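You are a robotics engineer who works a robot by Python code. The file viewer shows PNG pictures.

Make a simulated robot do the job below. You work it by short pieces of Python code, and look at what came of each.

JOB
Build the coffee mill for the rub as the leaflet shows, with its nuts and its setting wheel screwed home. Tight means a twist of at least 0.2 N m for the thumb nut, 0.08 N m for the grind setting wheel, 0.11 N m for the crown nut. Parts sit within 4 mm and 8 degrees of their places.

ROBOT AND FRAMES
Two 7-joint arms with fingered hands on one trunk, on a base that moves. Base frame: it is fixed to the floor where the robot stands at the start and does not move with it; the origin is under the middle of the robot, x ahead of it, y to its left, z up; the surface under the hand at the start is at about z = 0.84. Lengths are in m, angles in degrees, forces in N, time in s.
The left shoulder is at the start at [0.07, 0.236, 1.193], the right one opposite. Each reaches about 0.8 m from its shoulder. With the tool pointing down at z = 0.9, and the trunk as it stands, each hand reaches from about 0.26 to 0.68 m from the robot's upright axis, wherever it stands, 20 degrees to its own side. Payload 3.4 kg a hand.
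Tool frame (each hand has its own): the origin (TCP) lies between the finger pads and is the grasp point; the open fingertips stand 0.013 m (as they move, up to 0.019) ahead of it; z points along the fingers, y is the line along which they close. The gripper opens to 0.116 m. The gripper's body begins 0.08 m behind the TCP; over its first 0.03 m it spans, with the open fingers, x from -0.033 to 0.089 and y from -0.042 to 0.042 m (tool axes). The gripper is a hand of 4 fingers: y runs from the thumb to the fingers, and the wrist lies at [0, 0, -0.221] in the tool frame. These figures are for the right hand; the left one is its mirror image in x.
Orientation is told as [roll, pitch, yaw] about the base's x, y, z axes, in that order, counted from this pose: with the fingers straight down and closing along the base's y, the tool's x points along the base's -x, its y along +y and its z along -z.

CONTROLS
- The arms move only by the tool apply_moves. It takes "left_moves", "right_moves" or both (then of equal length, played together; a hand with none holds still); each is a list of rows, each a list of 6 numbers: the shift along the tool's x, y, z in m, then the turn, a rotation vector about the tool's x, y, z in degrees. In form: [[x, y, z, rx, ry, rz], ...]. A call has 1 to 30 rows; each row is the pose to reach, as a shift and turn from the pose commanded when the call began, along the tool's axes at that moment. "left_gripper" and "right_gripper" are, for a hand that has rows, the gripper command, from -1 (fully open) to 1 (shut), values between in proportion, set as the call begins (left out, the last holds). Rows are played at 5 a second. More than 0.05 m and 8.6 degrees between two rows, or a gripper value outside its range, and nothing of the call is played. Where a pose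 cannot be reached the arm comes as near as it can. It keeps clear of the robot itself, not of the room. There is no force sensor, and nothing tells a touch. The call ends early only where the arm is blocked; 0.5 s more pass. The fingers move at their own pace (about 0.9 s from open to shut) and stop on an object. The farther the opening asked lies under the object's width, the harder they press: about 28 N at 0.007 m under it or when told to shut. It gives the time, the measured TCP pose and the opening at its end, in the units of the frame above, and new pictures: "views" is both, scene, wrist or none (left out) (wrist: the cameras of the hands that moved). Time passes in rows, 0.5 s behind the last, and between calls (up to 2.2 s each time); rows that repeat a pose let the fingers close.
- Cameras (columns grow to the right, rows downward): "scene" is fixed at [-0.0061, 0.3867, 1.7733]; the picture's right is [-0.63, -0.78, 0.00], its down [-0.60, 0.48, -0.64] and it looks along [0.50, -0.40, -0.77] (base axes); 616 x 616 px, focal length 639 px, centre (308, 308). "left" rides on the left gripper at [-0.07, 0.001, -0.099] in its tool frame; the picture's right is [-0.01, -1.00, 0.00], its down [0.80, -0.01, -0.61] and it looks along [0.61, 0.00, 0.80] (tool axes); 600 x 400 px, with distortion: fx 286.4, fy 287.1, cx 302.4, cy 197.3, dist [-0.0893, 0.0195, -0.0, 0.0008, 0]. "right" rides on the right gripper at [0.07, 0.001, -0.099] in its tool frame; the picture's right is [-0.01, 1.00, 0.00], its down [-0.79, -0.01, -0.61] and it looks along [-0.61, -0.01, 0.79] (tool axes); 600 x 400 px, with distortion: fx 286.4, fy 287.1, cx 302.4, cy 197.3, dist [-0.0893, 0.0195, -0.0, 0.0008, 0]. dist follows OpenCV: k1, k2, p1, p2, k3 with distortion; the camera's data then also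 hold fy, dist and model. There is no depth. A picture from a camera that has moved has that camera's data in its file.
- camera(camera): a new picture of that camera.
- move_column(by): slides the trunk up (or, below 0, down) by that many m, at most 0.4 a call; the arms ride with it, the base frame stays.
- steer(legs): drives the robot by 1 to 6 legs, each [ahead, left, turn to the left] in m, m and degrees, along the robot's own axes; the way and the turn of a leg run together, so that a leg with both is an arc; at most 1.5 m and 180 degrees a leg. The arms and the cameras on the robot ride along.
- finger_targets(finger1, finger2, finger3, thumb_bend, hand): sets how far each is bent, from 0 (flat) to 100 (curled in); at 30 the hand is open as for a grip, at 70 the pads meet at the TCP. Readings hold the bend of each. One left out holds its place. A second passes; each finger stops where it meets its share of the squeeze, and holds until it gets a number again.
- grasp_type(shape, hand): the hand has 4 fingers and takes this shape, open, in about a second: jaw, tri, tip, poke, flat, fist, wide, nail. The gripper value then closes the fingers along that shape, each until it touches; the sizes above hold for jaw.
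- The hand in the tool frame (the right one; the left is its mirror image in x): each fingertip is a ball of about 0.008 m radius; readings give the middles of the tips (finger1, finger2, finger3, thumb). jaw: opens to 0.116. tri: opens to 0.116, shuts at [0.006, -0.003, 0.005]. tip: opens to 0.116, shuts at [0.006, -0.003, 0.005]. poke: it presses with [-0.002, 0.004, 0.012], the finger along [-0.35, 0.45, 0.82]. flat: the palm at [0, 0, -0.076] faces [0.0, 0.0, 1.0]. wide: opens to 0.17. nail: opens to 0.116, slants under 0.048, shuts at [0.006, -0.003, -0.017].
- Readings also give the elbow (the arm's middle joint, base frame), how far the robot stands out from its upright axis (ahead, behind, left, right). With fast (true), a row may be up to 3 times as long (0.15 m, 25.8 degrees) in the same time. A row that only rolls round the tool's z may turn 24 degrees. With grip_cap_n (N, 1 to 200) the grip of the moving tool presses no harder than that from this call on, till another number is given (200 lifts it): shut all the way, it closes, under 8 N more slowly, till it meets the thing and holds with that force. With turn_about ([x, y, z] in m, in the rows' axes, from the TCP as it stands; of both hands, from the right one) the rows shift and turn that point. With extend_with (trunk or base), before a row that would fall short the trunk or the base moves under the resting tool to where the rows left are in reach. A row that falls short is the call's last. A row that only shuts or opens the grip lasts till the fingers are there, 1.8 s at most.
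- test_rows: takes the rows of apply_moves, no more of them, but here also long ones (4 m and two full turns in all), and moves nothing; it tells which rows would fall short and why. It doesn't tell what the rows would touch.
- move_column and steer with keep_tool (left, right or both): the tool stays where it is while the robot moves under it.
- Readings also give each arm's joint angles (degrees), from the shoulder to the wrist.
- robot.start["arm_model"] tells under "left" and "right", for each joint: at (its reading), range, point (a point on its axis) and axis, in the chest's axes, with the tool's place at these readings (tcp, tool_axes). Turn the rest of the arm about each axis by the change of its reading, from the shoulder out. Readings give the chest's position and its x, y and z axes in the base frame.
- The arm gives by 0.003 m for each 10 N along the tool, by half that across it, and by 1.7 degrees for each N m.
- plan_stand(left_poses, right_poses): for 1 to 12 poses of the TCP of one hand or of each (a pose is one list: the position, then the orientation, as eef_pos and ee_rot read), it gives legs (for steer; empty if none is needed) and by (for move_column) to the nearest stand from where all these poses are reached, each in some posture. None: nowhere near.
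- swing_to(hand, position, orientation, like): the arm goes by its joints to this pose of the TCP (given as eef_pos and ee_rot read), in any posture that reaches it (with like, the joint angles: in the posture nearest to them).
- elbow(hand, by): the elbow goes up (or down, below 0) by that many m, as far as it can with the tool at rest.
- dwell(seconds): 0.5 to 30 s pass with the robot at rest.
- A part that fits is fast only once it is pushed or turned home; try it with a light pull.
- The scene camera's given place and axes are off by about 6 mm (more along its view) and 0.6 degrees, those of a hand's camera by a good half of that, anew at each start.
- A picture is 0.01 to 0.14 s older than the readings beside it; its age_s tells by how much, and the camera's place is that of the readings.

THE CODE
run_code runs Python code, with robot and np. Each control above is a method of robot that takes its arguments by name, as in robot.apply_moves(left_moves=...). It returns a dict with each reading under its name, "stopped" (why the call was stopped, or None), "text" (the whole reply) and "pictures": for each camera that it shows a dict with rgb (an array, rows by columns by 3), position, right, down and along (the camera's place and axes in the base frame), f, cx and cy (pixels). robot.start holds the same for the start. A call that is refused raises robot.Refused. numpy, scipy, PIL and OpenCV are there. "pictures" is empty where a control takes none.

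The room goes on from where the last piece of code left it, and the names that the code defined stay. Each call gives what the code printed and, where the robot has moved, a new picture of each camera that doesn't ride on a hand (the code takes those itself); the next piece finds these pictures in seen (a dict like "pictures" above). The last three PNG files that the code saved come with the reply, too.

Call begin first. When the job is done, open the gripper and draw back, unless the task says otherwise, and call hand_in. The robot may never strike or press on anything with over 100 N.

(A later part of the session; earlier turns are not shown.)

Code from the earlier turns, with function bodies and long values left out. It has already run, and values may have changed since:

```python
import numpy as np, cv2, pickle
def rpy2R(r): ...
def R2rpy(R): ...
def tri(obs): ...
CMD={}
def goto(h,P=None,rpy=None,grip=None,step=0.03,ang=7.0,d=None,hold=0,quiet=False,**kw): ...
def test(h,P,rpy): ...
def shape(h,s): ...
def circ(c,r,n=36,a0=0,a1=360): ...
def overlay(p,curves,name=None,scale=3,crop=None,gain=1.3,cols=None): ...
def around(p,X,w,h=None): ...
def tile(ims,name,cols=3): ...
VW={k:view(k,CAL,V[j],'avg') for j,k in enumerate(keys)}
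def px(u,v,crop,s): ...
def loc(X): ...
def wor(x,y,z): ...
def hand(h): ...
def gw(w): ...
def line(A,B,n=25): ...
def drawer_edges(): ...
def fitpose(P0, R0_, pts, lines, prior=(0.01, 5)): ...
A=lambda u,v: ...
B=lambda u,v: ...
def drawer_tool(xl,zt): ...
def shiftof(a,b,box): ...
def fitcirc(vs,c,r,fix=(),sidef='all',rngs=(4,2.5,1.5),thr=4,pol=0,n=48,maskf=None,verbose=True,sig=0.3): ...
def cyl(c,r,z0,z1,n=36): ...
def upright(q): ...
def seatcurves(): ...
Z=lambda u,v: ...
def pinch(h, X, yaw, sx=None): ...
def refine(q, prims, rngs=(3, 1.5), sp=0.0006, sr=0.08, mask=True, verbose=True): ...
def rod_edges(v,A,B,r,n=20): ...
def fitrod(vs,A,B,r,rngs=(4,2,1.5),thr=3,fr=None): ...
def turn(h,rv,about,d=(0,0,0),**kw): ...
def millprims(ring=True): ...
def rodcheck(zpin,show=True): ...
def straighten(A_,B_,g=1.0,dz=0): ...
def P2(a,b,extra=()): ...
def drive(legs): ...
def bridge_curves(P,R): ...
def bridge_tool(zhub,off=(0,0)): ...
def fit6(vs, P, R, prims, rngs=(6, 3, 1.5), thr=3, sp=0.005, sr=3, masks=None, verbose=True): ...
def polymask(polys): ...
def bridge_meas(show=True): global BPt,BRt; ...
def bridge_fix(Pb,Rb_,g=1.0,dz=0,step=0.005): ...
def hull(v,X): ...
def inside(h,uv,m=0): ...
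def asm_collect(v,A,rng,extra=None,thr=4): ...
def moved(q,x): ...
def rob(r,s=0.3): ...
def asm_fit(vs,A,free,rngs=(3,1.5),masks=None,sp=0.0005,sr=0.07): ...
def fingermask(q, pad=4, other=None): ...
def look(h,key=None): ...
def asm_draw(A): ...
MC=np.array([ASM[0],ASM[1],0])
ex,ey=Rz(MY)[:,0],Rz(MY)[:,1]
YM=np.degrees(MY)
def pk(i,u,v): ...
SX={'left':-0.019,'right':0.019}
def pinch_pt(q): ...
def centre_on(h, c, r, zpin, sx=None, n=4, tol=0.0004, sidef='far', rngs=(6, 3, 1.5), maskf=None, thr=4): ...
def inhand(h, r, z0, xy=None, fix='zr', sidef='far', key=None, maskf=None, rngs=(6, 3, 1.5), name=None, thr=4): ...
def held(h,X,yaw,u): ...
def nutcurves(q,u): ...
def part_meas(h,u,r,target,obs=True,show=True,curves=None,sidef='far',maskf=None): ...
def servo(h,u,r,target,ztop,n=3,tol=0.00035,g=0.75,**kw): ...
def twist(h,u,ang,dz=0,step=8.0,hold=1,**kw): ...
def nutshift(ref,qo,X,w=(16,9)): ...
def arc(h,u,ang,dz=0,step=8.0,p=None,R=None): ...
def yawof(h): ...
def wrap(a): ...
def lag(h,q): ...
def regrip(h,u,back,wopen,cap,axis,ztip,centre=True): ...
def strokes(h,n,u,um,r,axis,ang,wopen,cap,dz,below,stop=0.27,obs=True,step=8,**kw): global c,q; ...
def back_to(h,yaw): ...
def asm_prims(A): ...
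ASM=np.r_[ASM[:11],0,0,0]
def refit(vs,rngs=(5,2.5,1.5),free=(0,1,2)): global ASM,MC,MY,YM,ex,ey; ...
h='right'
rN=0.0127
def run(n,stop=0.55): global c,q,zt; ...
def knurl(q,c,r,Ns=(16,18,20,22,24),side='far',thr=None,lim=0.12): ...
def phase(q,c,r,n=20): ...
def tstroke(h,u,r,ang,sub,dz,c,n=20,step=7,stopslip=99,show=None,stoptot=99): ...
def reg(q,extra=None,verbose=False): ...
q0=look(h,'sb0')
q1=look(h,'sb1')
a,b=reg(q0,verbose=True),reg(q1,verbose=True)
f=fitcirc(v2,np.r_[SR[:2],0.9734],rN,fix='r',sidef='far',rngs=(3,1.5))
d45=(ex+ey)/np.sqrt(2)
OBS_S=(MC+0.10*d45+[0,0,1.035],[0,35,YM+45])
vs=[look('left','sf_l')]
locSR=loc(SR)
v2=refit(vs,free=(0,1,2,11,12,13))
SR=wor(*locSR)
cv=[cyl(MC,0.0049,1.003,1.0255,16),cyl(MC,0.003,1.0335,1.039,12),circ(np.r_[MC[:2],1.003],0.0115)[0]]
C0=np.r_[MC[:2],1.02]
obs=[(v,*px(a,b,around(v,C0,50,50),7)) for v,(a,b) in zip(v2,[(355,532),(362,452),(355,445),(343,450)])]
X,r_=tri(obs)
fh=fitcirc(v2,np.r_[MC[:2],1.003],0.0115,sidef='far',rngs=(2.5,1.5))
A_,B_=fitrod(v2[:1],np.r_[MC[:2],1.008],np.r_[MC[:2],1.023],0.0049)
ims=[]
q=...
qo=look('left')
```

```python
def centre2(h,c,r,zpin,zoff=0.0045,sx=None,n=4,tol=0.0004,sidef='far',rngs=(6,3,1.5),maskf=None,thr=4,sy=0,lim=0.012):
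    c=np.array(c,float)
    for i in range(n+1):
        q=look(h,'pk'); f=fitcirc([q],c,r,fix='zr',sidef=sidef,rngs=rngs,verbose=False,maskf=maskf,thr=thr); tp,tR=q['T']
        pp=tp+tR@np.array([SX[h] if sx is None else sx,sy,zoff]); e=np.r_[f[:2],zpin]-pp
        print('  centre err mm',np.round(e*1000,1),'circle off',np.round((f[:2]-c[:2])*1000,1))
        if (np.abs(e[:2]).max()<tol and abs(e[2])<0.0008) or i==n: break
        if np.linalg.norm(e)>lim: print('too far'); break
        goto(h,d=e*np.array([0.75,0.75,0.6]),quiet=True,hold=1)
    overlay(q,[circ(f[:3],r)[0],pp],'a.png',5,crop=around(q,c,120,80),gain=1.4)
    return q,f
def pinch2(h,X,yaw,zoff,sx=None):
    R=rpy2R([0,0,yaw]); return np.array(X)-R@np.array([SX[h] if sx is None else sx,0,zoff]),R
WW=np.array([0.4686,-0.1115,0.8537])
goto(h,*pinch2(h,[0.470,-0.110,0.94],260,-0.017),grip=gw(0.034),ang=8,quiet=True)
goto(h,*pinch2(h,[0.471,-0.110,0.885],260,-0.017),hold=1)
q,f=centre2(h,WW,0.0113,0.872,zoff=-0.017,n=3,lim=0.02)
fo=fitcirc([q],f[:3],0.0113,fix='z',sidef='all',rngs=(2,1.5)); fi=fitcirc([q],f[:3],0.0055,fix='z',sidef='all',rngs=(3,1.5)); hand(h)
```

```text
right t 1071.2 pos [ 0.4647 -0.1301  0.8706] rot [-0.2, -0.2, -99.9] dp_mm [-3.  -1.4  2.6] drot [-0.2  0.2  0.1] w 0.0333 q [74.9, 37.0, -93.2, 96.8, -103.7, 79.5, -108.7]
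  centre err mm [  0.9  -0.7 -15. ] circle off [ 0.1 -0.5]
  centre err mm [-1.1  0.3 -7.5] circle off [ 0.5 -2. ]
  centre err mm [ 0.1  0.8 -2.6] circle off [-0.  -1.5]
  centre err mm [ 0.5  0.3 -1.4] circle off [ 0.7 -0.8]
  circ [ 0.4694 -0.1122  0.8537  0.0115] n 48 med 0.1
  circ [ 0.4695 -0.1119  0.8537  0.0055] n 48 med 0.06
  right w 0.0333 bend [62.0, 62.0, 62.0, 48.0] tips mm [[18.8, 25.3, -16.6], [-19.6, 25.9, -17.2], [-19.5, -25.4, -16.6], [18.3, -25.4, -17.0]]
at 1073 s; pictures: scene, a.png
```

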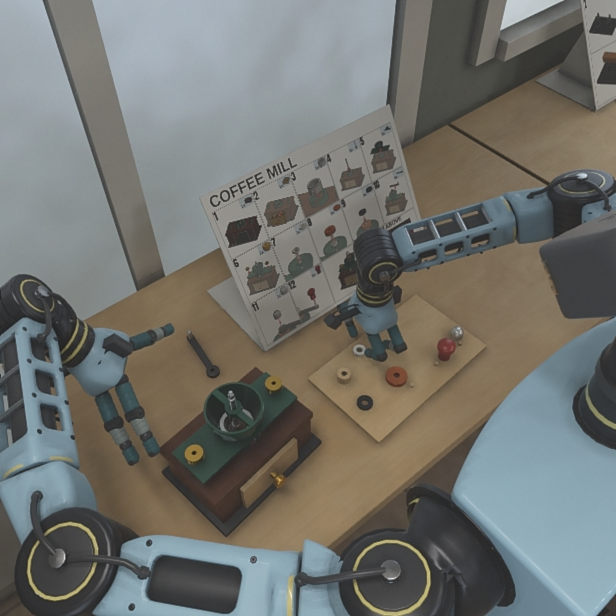

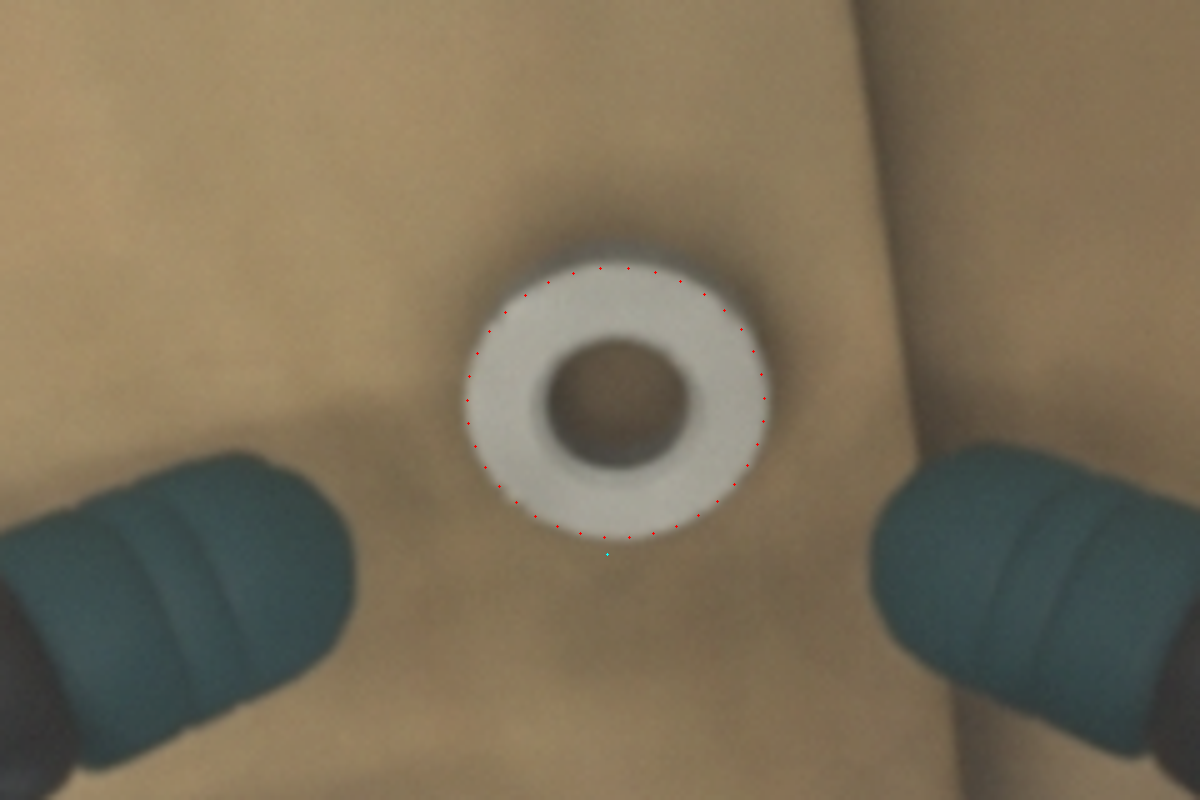

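```python
WW=np.array([0.4694,-0.1121,0.8537])
goto(h,d=[0,0,-0.009],step=0.005,hold=1,quiet=True)
q,f=centre2(h,WW,0.0115,0.862,zoff=-0.017,n=3,sidef='all')
for k in range(6):
    goto(h,d=[0,0,-0.0015],hold=1,quiet=True); q=look(h); tp=q['T'][0]; f=fitcirc([upright(q)],[-0.019,0,0.8537-tp[2]],0.0115,fix='r',sidef='all',verbose=False)
    print('cmd',round(CMD[h][0][2],4),'tool',round(tp[2],4),'lag',round((tp[2]-CMD[h][0][2])*1000,1),'tipz',round(tp[2]+0.017,4),'washer',np.round(f[:3]*1000,1),'tips',np.round(q['tips'][:,2]*1000,1))
    if tp[2]+0.017<0.8575 or tp[2]-CMD[h][0][2]>0.004: break
overlay(upright(q),[circ(f[:3],0.0115)[0]],'a.png',4,crop=(150,120,450,330),gain=1.6)
```

```text
centre err mm [ 0.4  0.7 -1.6] circle off [-0.2 -0.1]
  centre err mm [ 0.2 -0.  -0.4] circle off [-0.2  0.3]
cmd 0.8415 tool 0.8448 lag 3.3 tipz 0.8618 washer [-18.7  -0.4   9. ] tips [-16.6 -17.2 -16.6 -17. ]
cmd 0.84 tool 0.843 lag 3.0 tipz 0.86 washer [-18.4   0.   10.4] tips [-16.6 -17.2 -16.6 -17. ]
cmd 0.8385 tool 0.841 lag 2.5 tipz 0.858 washer [-18.1   0.3  12.1] tips [-16.6 -17.2 -16.6 -17. ]
cmd 0.837 tool 0.8402 lag 3.2 tipz 0.8572 washer [-18.5  -0.6  13. ] tips [-16.6 -17.2 -16.6 -17. ]
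at 1076 s; pictures: scene, a.png
```

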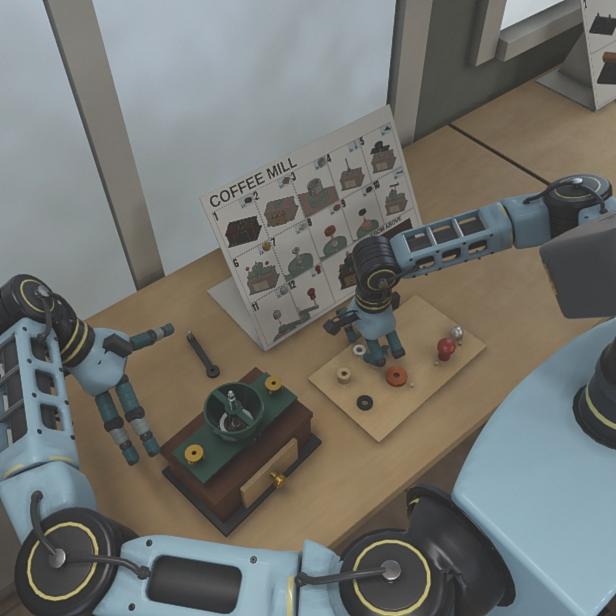

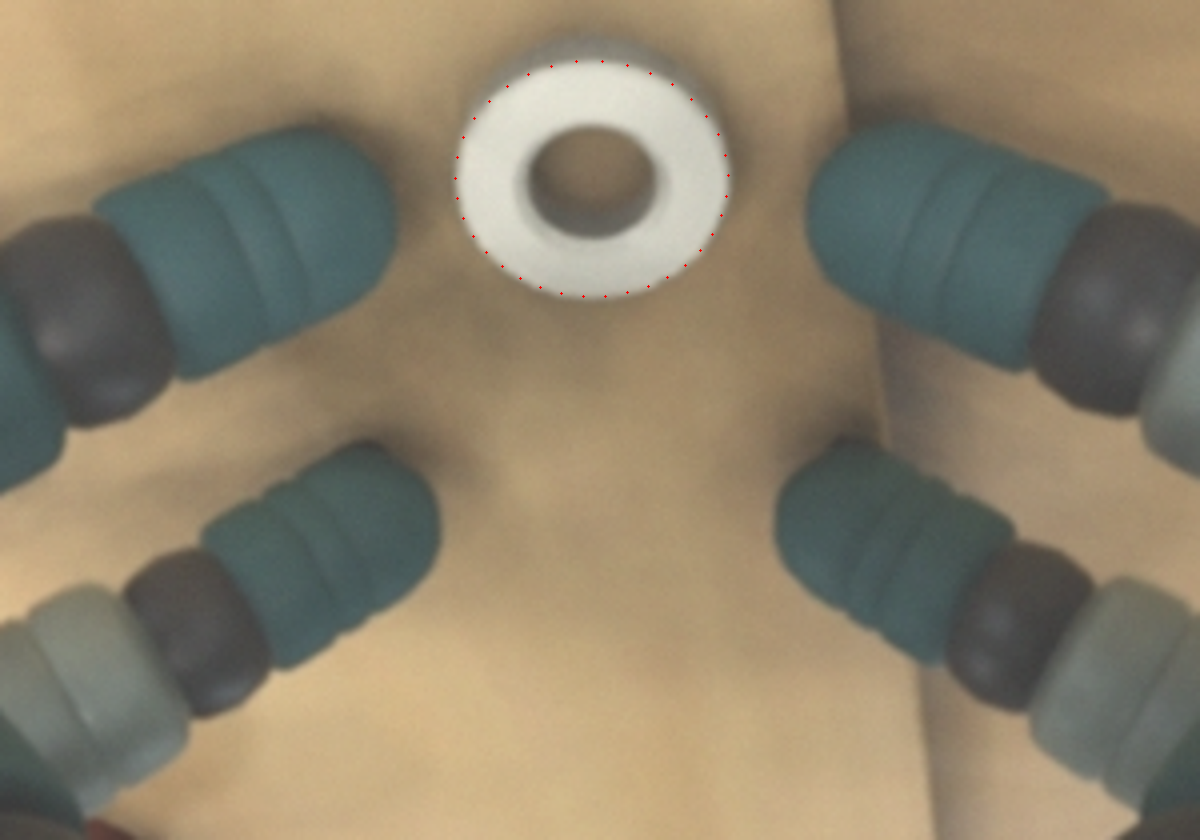

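```python
goto(h,d=[0,0,0.0015],hold=1,quiet=True)
goto(h,grip=gw(0.028),hold=4,quiet=True); hand(h)
def wstep(r,ztop,dz=-0.0012,xy=True):
    global q,f
    goto(h,d=[0,0,dz],hold=1,quiet=True); q=look(h); tp=q['T'][0]; f=fitcirc([upright(q)],[-0.019,0,ztop-tp[2]],r,fix='r',sidef='all',verbose=False)
    print('cmd',round(CMD[h][0][2],4),'tool',round(tp[2],4),'lag',round((tp[2]-CMD[h][0][2])*1000,1),'tipz',round(tp[2]+0.017,4),'washer',np.round(f[:3]*1000,1),'tips',np.round(q['tips'][:,2]*1000,1))
    return tp[2]-CMD[h][0][2]
for k in range(6):
    l=wstep(0.0115,0.8537)
    if l>0.0042: break
overlay(upright(q),[circ(f[:3],0.0115)[0]],'a.png',4,crop=(150,120,450,330),gain=1.6)
```

```text
right w 0.0275 bend [65.0, 65.0, 65.0, 48.0] tips mm [[19.7, 21.7, -16.7], [-19.4, 22.6, -16.4], [-19.0, -21.1, -16.9], [18.3, -22.6, -17.0]]
cmd 0.8373 tool 0.8396 lag 2.3 tipz 0.8566 washer [-18.4  -0.4  12.8] tips [-16.7 -16.4 -16.9 -17. ]
cmd 0.8361 tool 0.8393 lag 3.2 tipz 0.8563 washer [-18.2  -0.3  13. ] tips [-16.7 -16.4 -16.9 -17. ]
cmd 0.8349 tool 0.8398 lag 4.9 tipz 0.8568 washer [-18.3  -0.3  13.5] tips [-17.7 -18.1 -17.5 -18.2]
at 1080 s; pictures: scene, a.png
```

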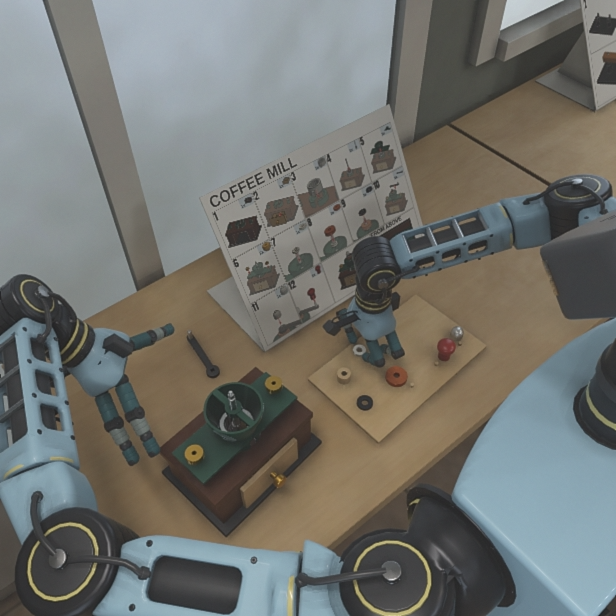

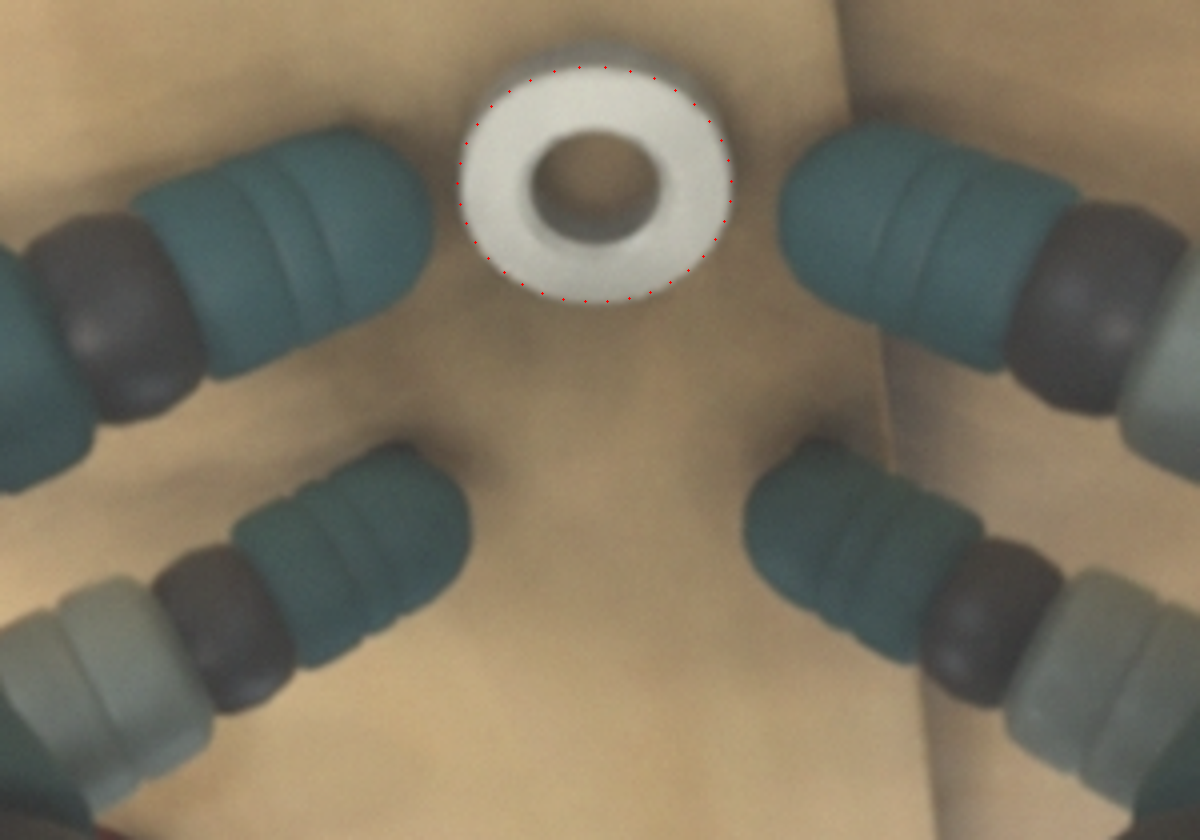

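```python
goto(h,grip=1,hold=12,grip_cap_n=5,quiet=True); hand(h)
q0,f0=inhand(h,0.0115,0.0135,fix='r',sidef='all'); im0=overlay(upright(q0),[circ(f0[:3],0.0115)[0]],None,4,crop=(200,120,400,260),gain=1.6)
goto(h,d=[0,0,0.024],step=0.008,hold=1,quiet=True); hand(h)
q,f=inhand(h,0.0115,0.0135,fix='r',sidef='all'); im1=overlay(upright(q),[circ(f[:3],0.0115)[0]],None,4,crop=(200,120,400,260),gain=1.6)
tile([im0,im1],'a.png',2)
```

```text
right w 0.0125 bend [70.0, 76.0, 76.0, 48.0] tips mm [[19.3, 15.7, -17.9], [-19.3, 5.9, -20.1], [-19.0, -7.0, -18.4], [18.0, -16.6, -18.2]]
  circ [-0.0184  0.0002  0.0147  0.0115] n 36 med 0.1
  right w 0.0 bend [75.0, 76.0, 76.0, 55.0] tips mm [[18.4, 6.8, -16.7], [-18.5, 6.4, -16.9], [-18.9, -7.3, -16.2], [18.0, -5.6, -17.2]]
  circ [-0.0181  0.      0.0116  0.0115] n 5 med 0.14
at 1084 s; pictures: scene, a.png
```

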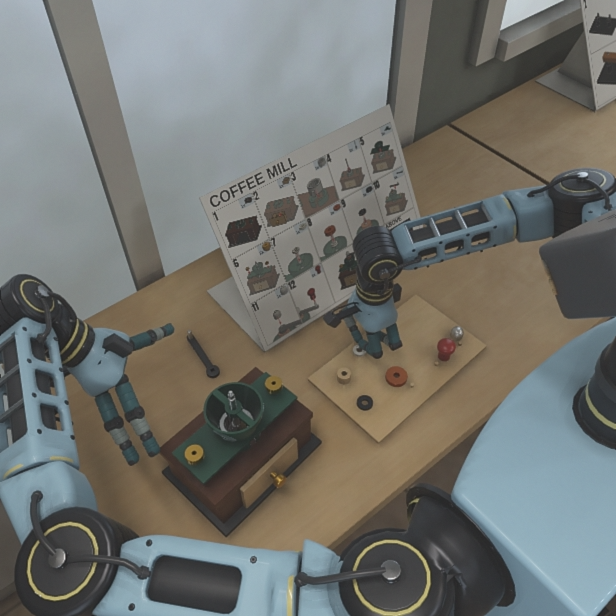

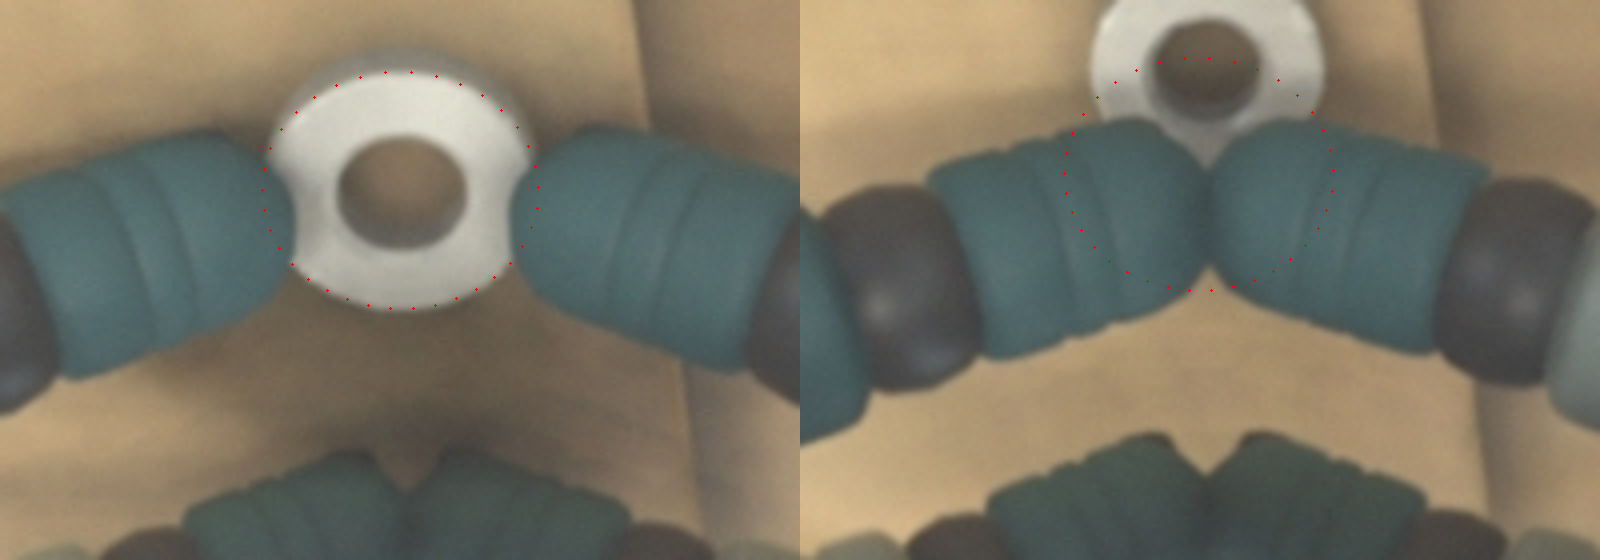

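```python
q=look(h,'ww2'); f=fitcirc([q],WW,0.0115,fix='zr',sidef='near',rngs=(5,3,1.5)); print((f[:3]-WW)*1000)
for k in VW:
    t=VW[k].get('tips')
    if t is not None and k[:2] in('sh','rg','n1','hb'): print(k,VW[k]['h'],np.round(t[:,1]*1000,1),np.round(t[:,2]*1000,1))
overlay(q,[],'a.png',4,crop=(150,80,450,300),gain=1.8)
```

```text
circ [ 0.4685 -0.1121  0.8537  0.0115] n 23 med 0.08
[-0.9353  0.0166  0.    ]
n1a left [ 20.2   3.9  -6.2 -15.2] [4.3 3.2 3.8 4.1]
n1b left [ 20.2   3.9  -6.2 -15.2] [4.3 3.2 3.8 4.1]
n1c left [ 20.2   3.9  -6.2 -15.2] [4.3 3.2 3.8 4.1]
n1cr right [ 91.7  94.7 -94.4 -93.6] [-11.7 -13.9 -12.8 -14.1]
rgp right [ 25.2  26.1 -26.1 -25.7] [4.8 5.  5.1 4.8]
at 1084 s; pictures: a.png
```

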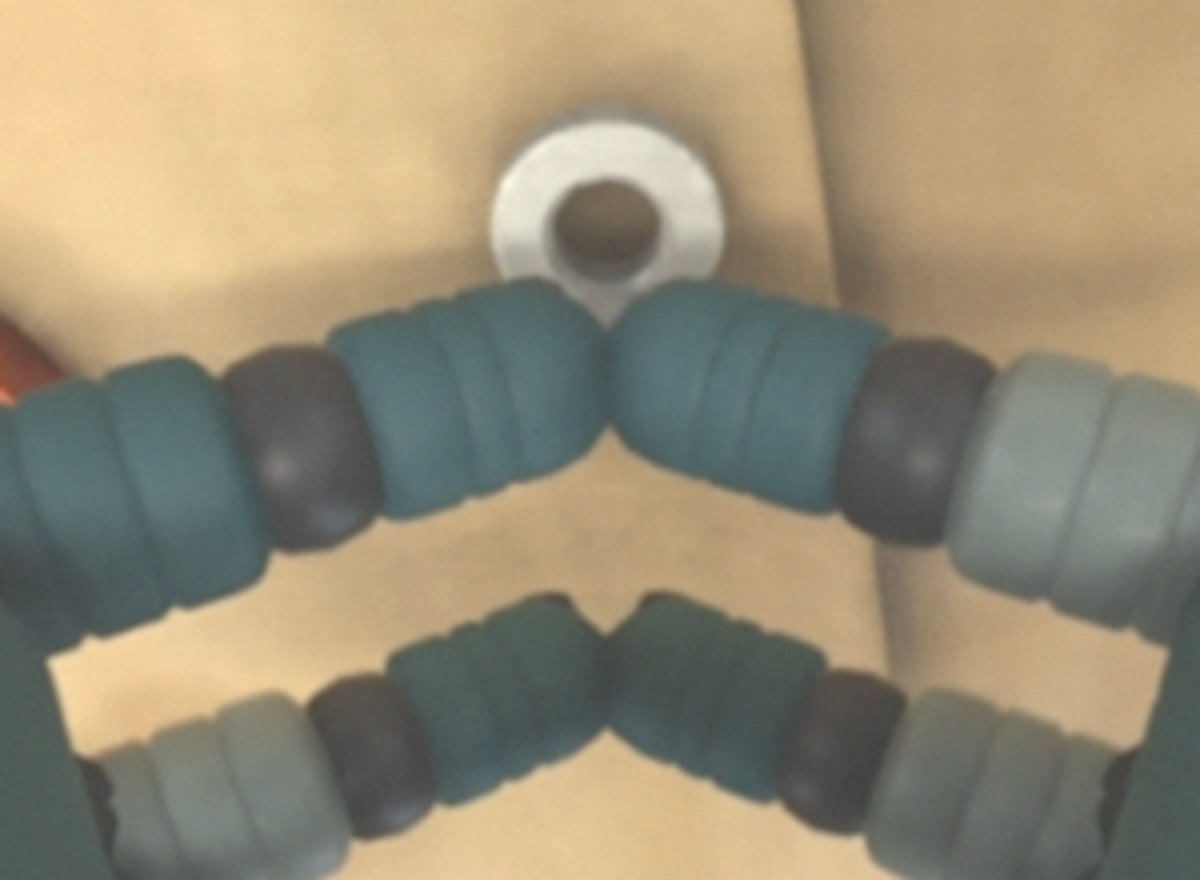

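```python
WW=np.array([0.4686,-0.1121,0.8537])
goto(h,d=[0,0,0.045],quiet=True,grip=gw(0.03),grip_cap_n=200)
shape(h,'jaw')
goto(h,grip=gw(0.029),hold=6,quiet=True); hand(h)
goto(h,d=[0,0,-0.025],step=0.01,hold=1,quiet=True)
q,f=centre2(h,WW,0.0115,0.864,n=4,sidef='all',lim=0.02)
def wstep(r,ztop,dz=-0.0012,x0=None):
    global q,f
    goto(h,d=[0,0,dz],hold=1,quiet=True); q=look(h); tp=q['T'][0]; f=fitcirc([upright(q)],[-SX[h] if x0 is None else x0,0,ztop-tp[2]],r,fix='r',sidef='all',verbose=False)
    print('cmd',round(CMD[h][0][2],4),'tool',round(tp[2],4),'lag',round((tp[2]-CMD[h][0][2])*1000,1),'part',np.round(f[:3]*1000,1),'tips',np.round(q['tips'][:,2]*1000,1),np.round(q['tips'][:,1]*1000,1))
    return tp[2]-CMD[h][0][2]
ls=[]
for k in range(10):
    ls.append(wstep(0.0115,0.8537))
    if k>2 and ls[-1]>np.median(ls[:4])+0.0015: break
overlay(upright(q),[circ(f[:3],0.0115)[0]],'a.png',4,crop=(150,100,450,310),gain=1.6)
```

```text
right w 0.0285 bend [60.0, 60.0, 60.0, 60.0] tips mm [[19.6, 22.5, 4.7], [-19.1, 21.5, 4.7], [-18.5, -22.1, 5.5], [18.5, -23.0, 5.3]]
  centre err mm [  0.1   1.2 -12.5] circle off [0.4 0.8]
  centre err mm [ 0.2 -0.2 -4.9] circle off [0.5 0. ]
  centre err mm [-0.3 -0.  -2.7] circle off [0.2 0.6]
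  centre err mm [-0.6 -0.9 -0.8] circle off [0.  0.4]
  centre err mm [ 0.3 -0.7 -0.5] circle off [0.3 0.3]
cmd 0.8652 tool 0.867 lag 1.9 part [-19.2   0.3 -14.4] tips [4.7 4.7 5.5 5.3] [ 22.5  21.5 -22.1 -23. ]
cmd 0.864 tool 0.8663 lag 2.4 part [-19.2   0.4 -13.6] tips [4.7 4.7 5.5 5.3] [ 22.5  21.5 -22.1 -23. ]
cmd 0.8628 tool 0.8658 lag 3.1 part [-18.9   0.7 -13. ] tips [4.7 4.7 5.5 5.3] [ 22.5  21.5 -22.1 -23. ]
cmd 0.8616 tool 0.8635 lag 1.9 part [-19.1   0.2 -11.4] tips [4.7 4.7 5.5 5.3] [ 22.5  21.5 -22.1 -23. ]
cmd 0.8604 tool 0.8621 lag 1.8 part [-19.3  -0.3  -9.8] tips [4.7 4.7 5.5 5.3] [ 22.5  21.5 -22.1 -23. ]
cmd 0.8592 tool 0.8616 lag 2.5 part [-19.   -0.   -9.3] tips [4.7 5.  5.5 5.3] [ 22.5  23.  -22.1 -23. ]
cmd 0.858 tool 0.8617 lag 3.7 part [-19.    0.3  -9.1] tips [4.7 5.  5.5 5.3] [ 22.5  23.  -22.1 -23. ]
at 1096 s; pictures: scene, a.png
```

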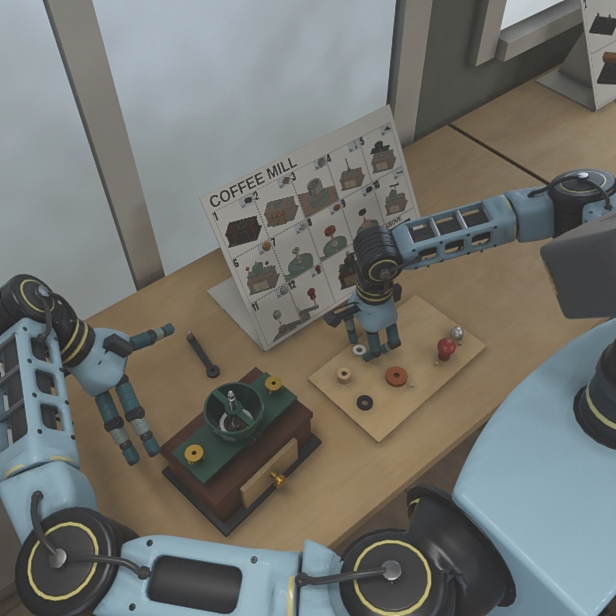

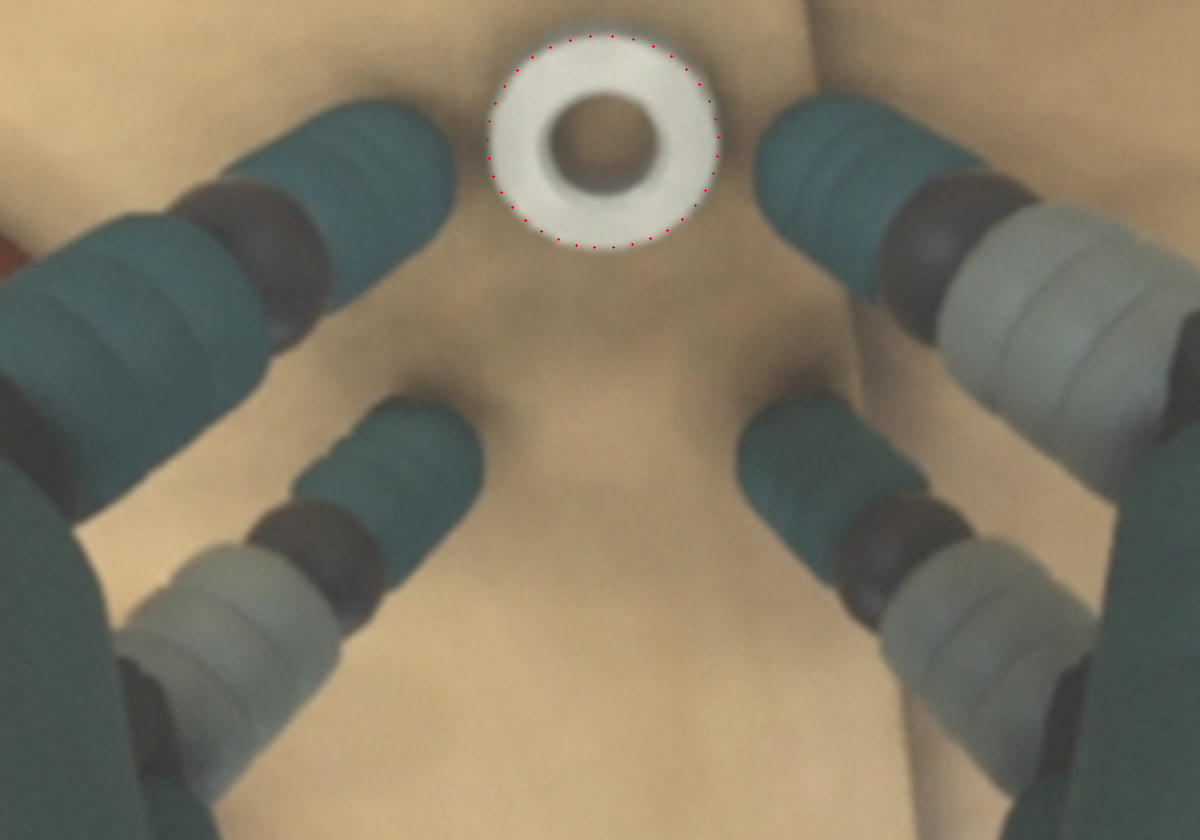

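```python
def wl(r,z0,ims=None,x0=None):
    q=look(h); uq=upright(q); best=None
    f=fitcirc([uq],[-SX[h] if x0 is None else x0,0,z0],r,fix='r',sidef='all',verbose=False,rngs=(8,4,2,1.5),maskf=lambda N:np.abs(N[:,0])>0.45)
    print('cmd',round(CMD[h][0][2],4),'tool',round(q['T'][0][2],4),'part',np.round(f[:3]*1000,1),'world z',round(q['T'][0][2]+f[2],4),'tips z',np.round(q['tips'][:,2]*1000,1),'y',np.round(q['tips'][:,1]*1000,1))
    if ims is not None: ims.append(overlay(uq,[circ(f[:3],r)[0]],None,3,crop=(220,90,380,230),gain=1.6))
    return f
ims=[]; f=wl(0.0115,-0.009,ims)
goto(h,grip=1,hold=10,grip_cap_n=4,quiet=True); f=wl(0.0115,f[2],ims)
for k in range(3):
    goto(h,d=[0,0,0.002],hold=1,quiet=True); f=wl(0.0115,f[2],ims)
tile(ims,'a.png',3)
```

```text
cmd 0.858 tool 0.8617 part [-19.1   0.3  -8.8] world z 0.8529 tips z [4.7 5.  5.5 5.3] y [ 22.5  23.  -22.1 -23. ]
cmd 0.858 tool 0.8614 part [-19.    4.7  -8.3] world z 0.853 tips z [4.2 4.4 4.6 4.2] y [ 20.5   8.2  -4.9 -12.6]
cmd 0.86 tool 0.8619 part [-19.    4.7  -9.1] world z 0.8528 tips z [3.7 4.4 4.6 4.2] y [ 20.4   8.2  -4.9 -11.8]
cmd 0.862 tool 0.8649 part [-19.2   4.3 -11.1] world z 0.8538 tips z [2.7 5.5 5.2 3. ] y [14.8  6.7 -5.4 -8.9]
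cmd 0.864 tool 0.8658 part [-19.3   3.9 -12. ] world z 0.8539 tips z [3.3 5.5 4.4 4.3] y [13.8  6.7 -5.1 -7.2]
at 1101 s; pictures: scene, a.png
```

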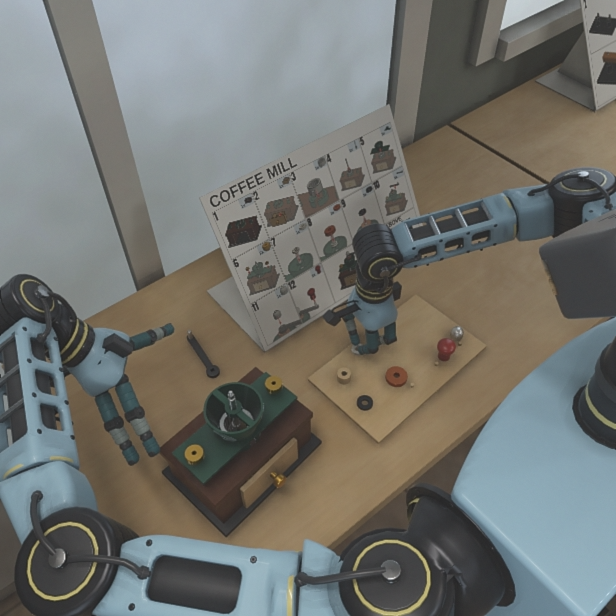

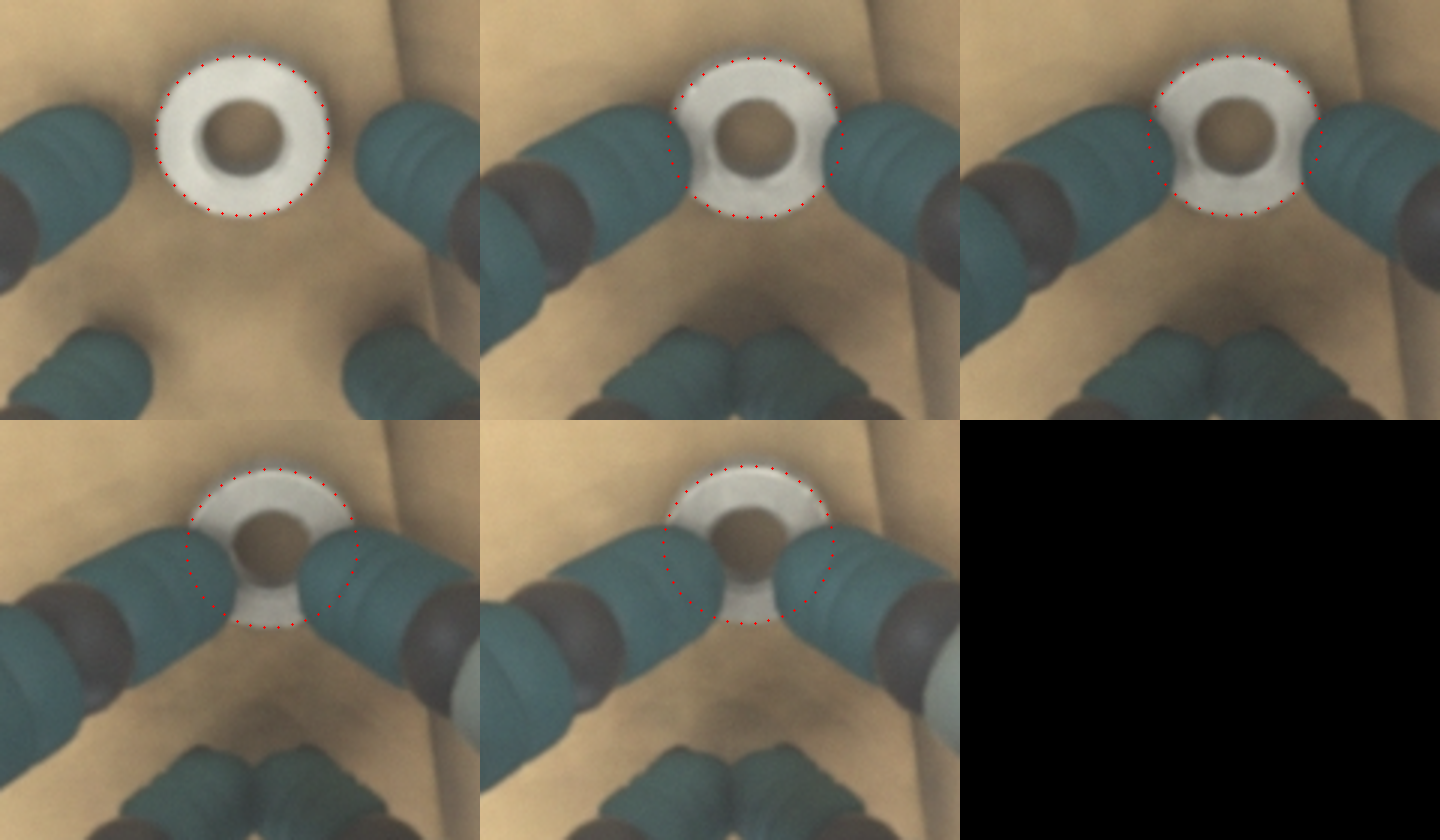

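```python
goto(h,d=[0,0,0.004],quiet=True)
goto(h,grip=gw(0.03),hold=8,grip_cap_n=200,quiet=True)
q=look(h); f=fitcirc([q],[0.473,-0.113,0.8532],0.0115,fix='zr',sidef='all',rngs=(8,4,1.5)); WW=f[:3]
q,f=centre2(h,WW,0.0115,0.860,n=4,sidef='all')
goto(h,d=[0,0,-0.002],hold=1,quiet=True)
goto(h,grip=gw(0.023),hold=4,quiet=True)
goto(h,d=[-0.009,0,0],step=0.003,hold=1,quiet=True)
goto(h,grip=gw(0.03),hold=4,quiet=True)
goto(h,d=[0,0,0.03],step=0.01,hold=1,quiet=True)
q=look(h); f=fitcirc([q],WW-[0.008,0,0],0.0115,fix='zr',sidef='all',rngs=(8,4,1.5)); WW=f[:3]
overlay(q,[circ(WW,0.0115)[0]],'a.png',2,gain=1.6)
```

```text
circ [ 0.472  -0.1123  0.8532  0.0115] n 48 med 0.14
  centre err mm [ 3.1 -0.8 -5. ] circle off [ 0. -0.]
  centre err mm [ 0.5  0.4 -1.8] circle off [0.2 0.9]
  centre err mm [ 0.6 -0.1 -1.5] circle off [0.3 1.2]
  centre err mm [0.1 0.3 0.4] circle off [-0.1  0.9]
  circ [ 0.4655 -0.1113  0.8532  0.0115] n 48 med 0.09
at 1111 s; pictures: scene, a.png
```

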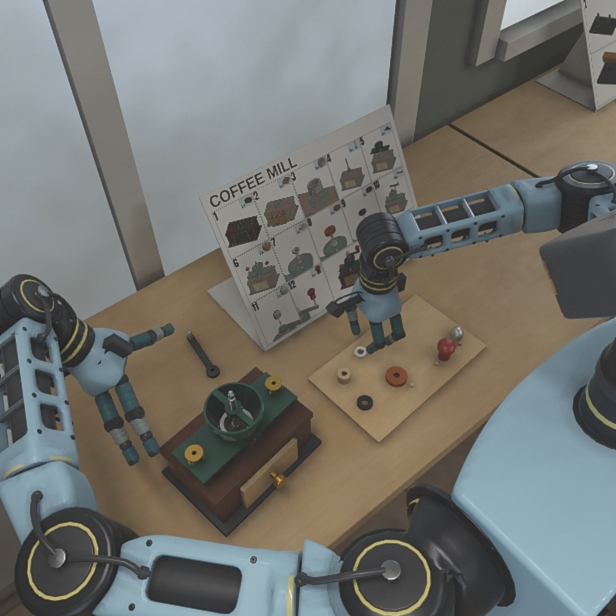

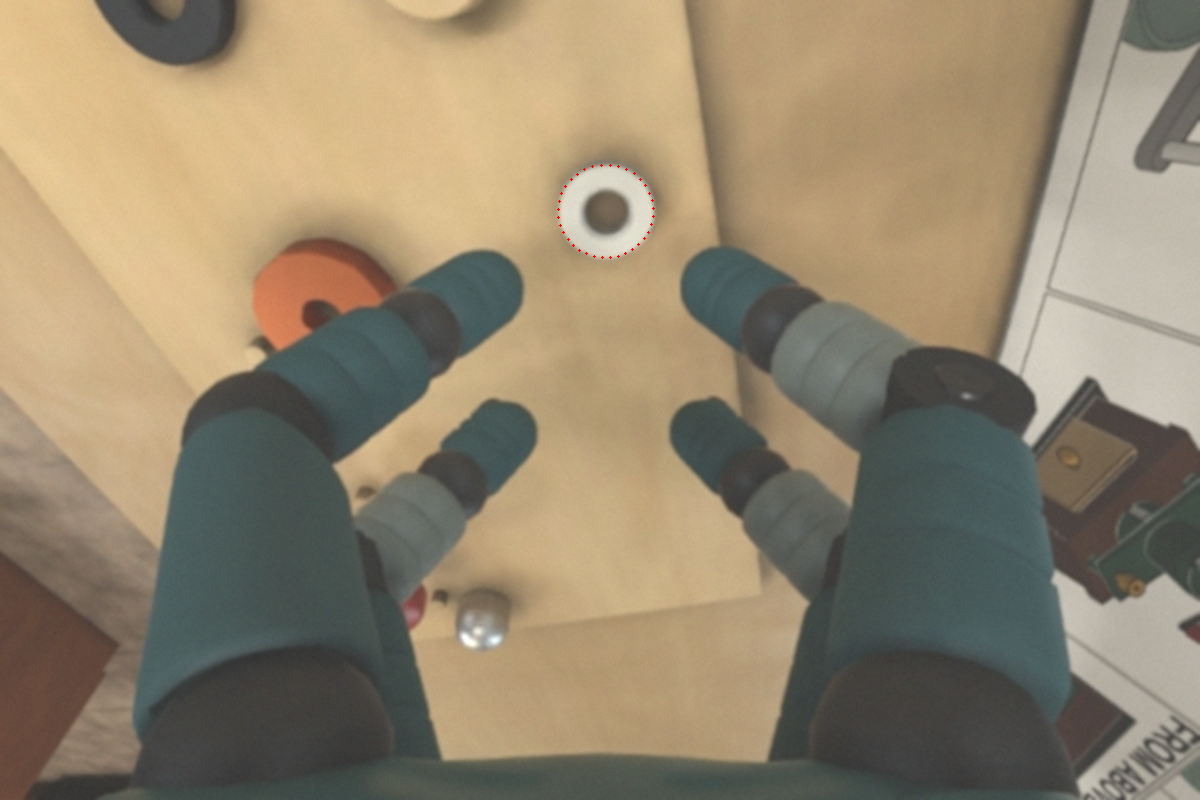

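```python
shape(h,'nail')
goto(h,rpy=[0,-2,260],grip=gw(0.031),hold=6,quiet=True); hand(h)
goto(h,d=[0,0,-0.032],step=0.01,hold=1,quiet=True)
q,f=centre2(h,WW,0.0115,0.861,zoff=-0.017,n=4,sidef='all',lim=0.025)
ls=[]
for k in range(9):
    ls.append(wstep(0.0115,0.8532))
    if k>2 and ls[-1]>np.median(ls[:3])+0.0026: break
ims=[]; f=wl(0.0115,f[2],ims)
goto(h,grip=1,hold=9,grip_cap_n=14,quiet=True); f=wl(0.0115,f[2],ims)
for k in range(4):
    goto(h,d=[0,0,0.002],hold=0,quiet=True); f=wl(0.0115,f[2],ims)
tile(ims,'a.png',3)
```

```text
right w 0.03 bend [64.0, 65.0, 65.0, 48.0] tips mm [[19.5, 22.2, -17.7], [-19.3, 22.2, -17.9], [-18.5, -21.9, -17.8], [19.2, -22.5, -18.5]]
  centre err mm [  2.2   0.5 -16.2] circle off [-0.4  0.8]
  centre err mm [ 0.9 -0.1 -7.5] circle off [-0.7  0.6]
  centre err mm [ 0.7 -0.1 -3.2] circle off [-0.8  0.6]
  centre err mm [-0.4 -0.3 -1.6] circle off [-0.8  0.8]
  centre err mm [-0.3  0.5 -0.1] circle off [-0.8  0.6]
cmd 0.8407 tool 0.8442 lag 3.6 part [-19.1   0.    8.8] tips [-17.2 -18.3 -17.8 -18.8] [ 22.6  22.6 -23.2 -23.4]
cmd 0.8395 tool 0.8424 lag 2.9 part [-19.1  -0.5  10.8] tips [-17.2 -18.3 -17.8 -18.8] [ 22.6  22.6 -23.2 -23.4]
cmd 0.8383 tool 0.8409 lag 2.7 part [-19.2  -1.   12.3] tips [-17.2 -18.3 -17.8 -18.8] [ 22.6  22.6 -23.2 -23.4]
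cmd 0.8371 tool 0.8413 lag 4.3 part [-19.3  -0.5  12.7] tips [-18.3 -18.3 -17.8 -18.8] [ 24.1  22.6 -23.2 -23.4]
cmd 0.8359 tool 0.8415 lag 5.7 part [-19.3  -0.6  12.5] tips [-16.3 -18.3 -17.8 -17.4] [ 23.6  22.6 -23.2 -23.7]
cmd 0.8359 tool 0.8415 part [-19.2  -0.6  12.4] world z 0.8539 tips z [-16.3 -18.3 -17.8 -17.4] y [ 23.6  22.6 -23.2 -23.7]
cmd 0.8359 tool 0.8397 part [-19.1   0.7  13.8] world z 0.8535 tips z [-19.3 -17.7 -18.4 -19.2] y [ 16.9   6.5  -5.8 -16.4]
cmd 0.8379 tool 0.8396 part [-19.2   0.6  13.1] world z 0.8527 tips z [-19.3 -17.7 -18.4 -19.2] y [ 16.9   6.5  -5.8 -16.4]
cmd 0.8399 tool 0.8422 part [-19.9   0.6  10.8] world z 0.853 tips z [-20.8 -17.7 -18.4 -19.5] y [ 14.1   6.5  -5.8 -14.1]
cmd 0.8419 tool 0.8424 part [-19.8   0.5   9.8] world z 0.8522 tips z [-18.8 -17.8 -18.6 -19.5] y [ 14.4   6.7  -4.7 -14.1]
cmd 0.8439 tool 0.8447 part [-19.7   0.5   9.2] world z 0.8539 tips z [-18.2 -17.8 -18.6 -19.5] y [ 13.9   6.7  -4.7 -14.1]
at 1125 s; pictures: scene, a.png
```

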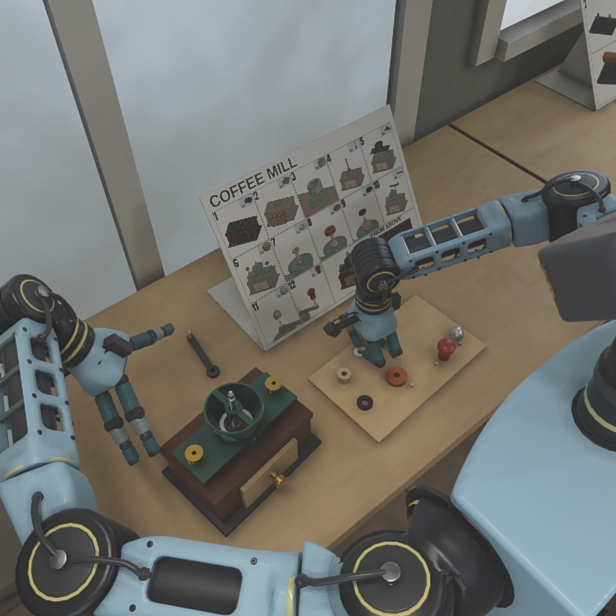

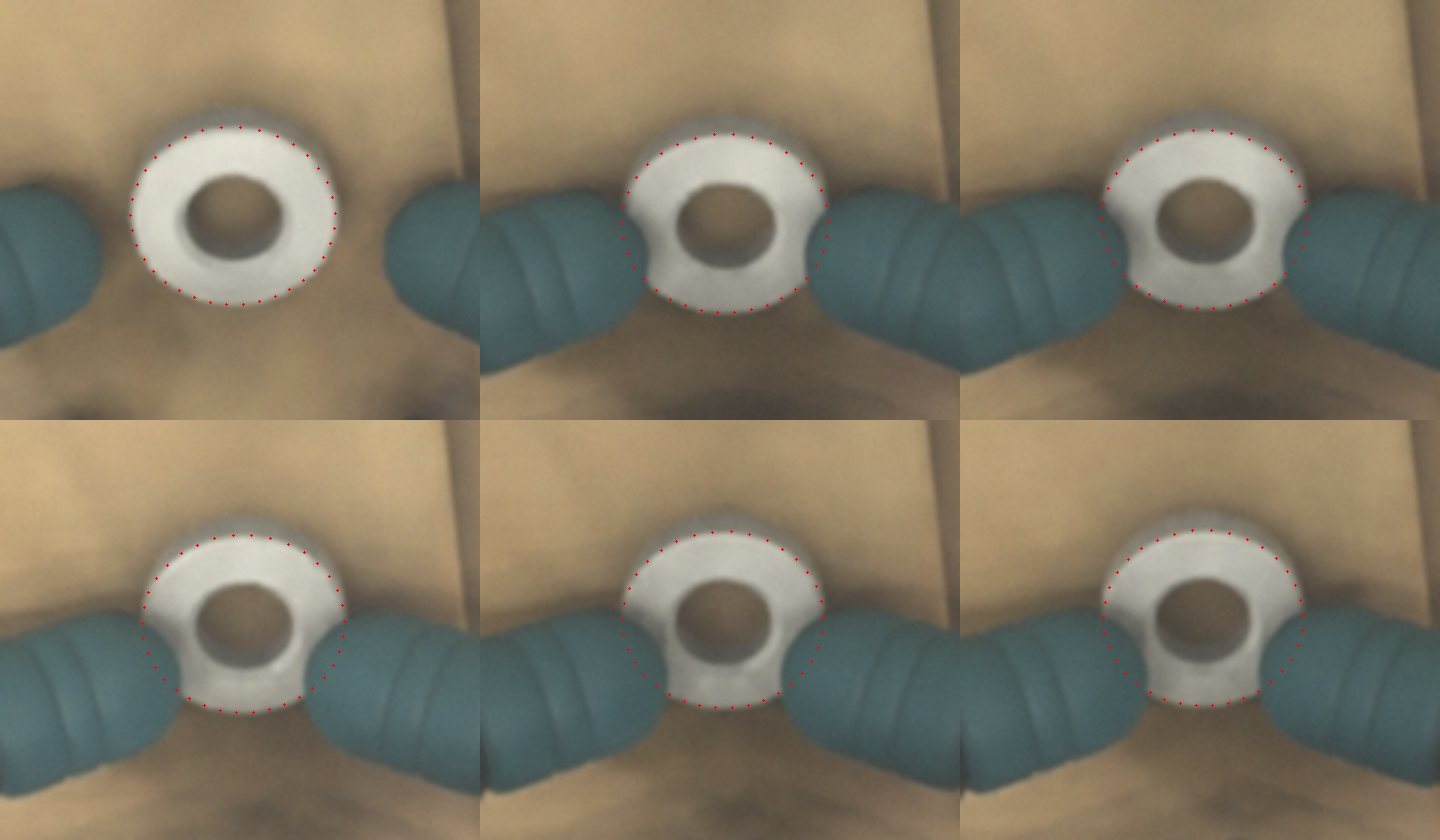

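```python
ims=[]
for k in range(3):
    goto(h,d=[0,0,0.002],hold=0,quiet=True); f=wl(0.0115,f[2],ims)
qo=look('left'); ims.append(overlay(qo,[],None,10,crop=around(qo,WW,24,21),gain=1.4))
tile(ims,'a.png',4)
```

```text
cmd 0.8459 tool 0.8474 part [-19.6   0.5   9. ] world z 0.8563 tips z [-18.2 -17.8 -18.6 -19.5] y [ 13.9   6.7  -4.7 -14.1]
cmd 0.8479 tool 0.8498 part [-19.5   0.5   8.8] world z 0.8587 tips z [-18.2 -17.8 -18.6 -19.5] y [ 13.9   6.7  -4.7 -14.1]
cmd 0.8499 tool 0.8519 part [-19.5   0.5   8.7] world z 0.8606 tips z [-18.2 -17.8 -18.6 -19.5] y [ 13.9   6.7  -4.7 -14.1]
at 1127 s; pictures: scene, a.png
```

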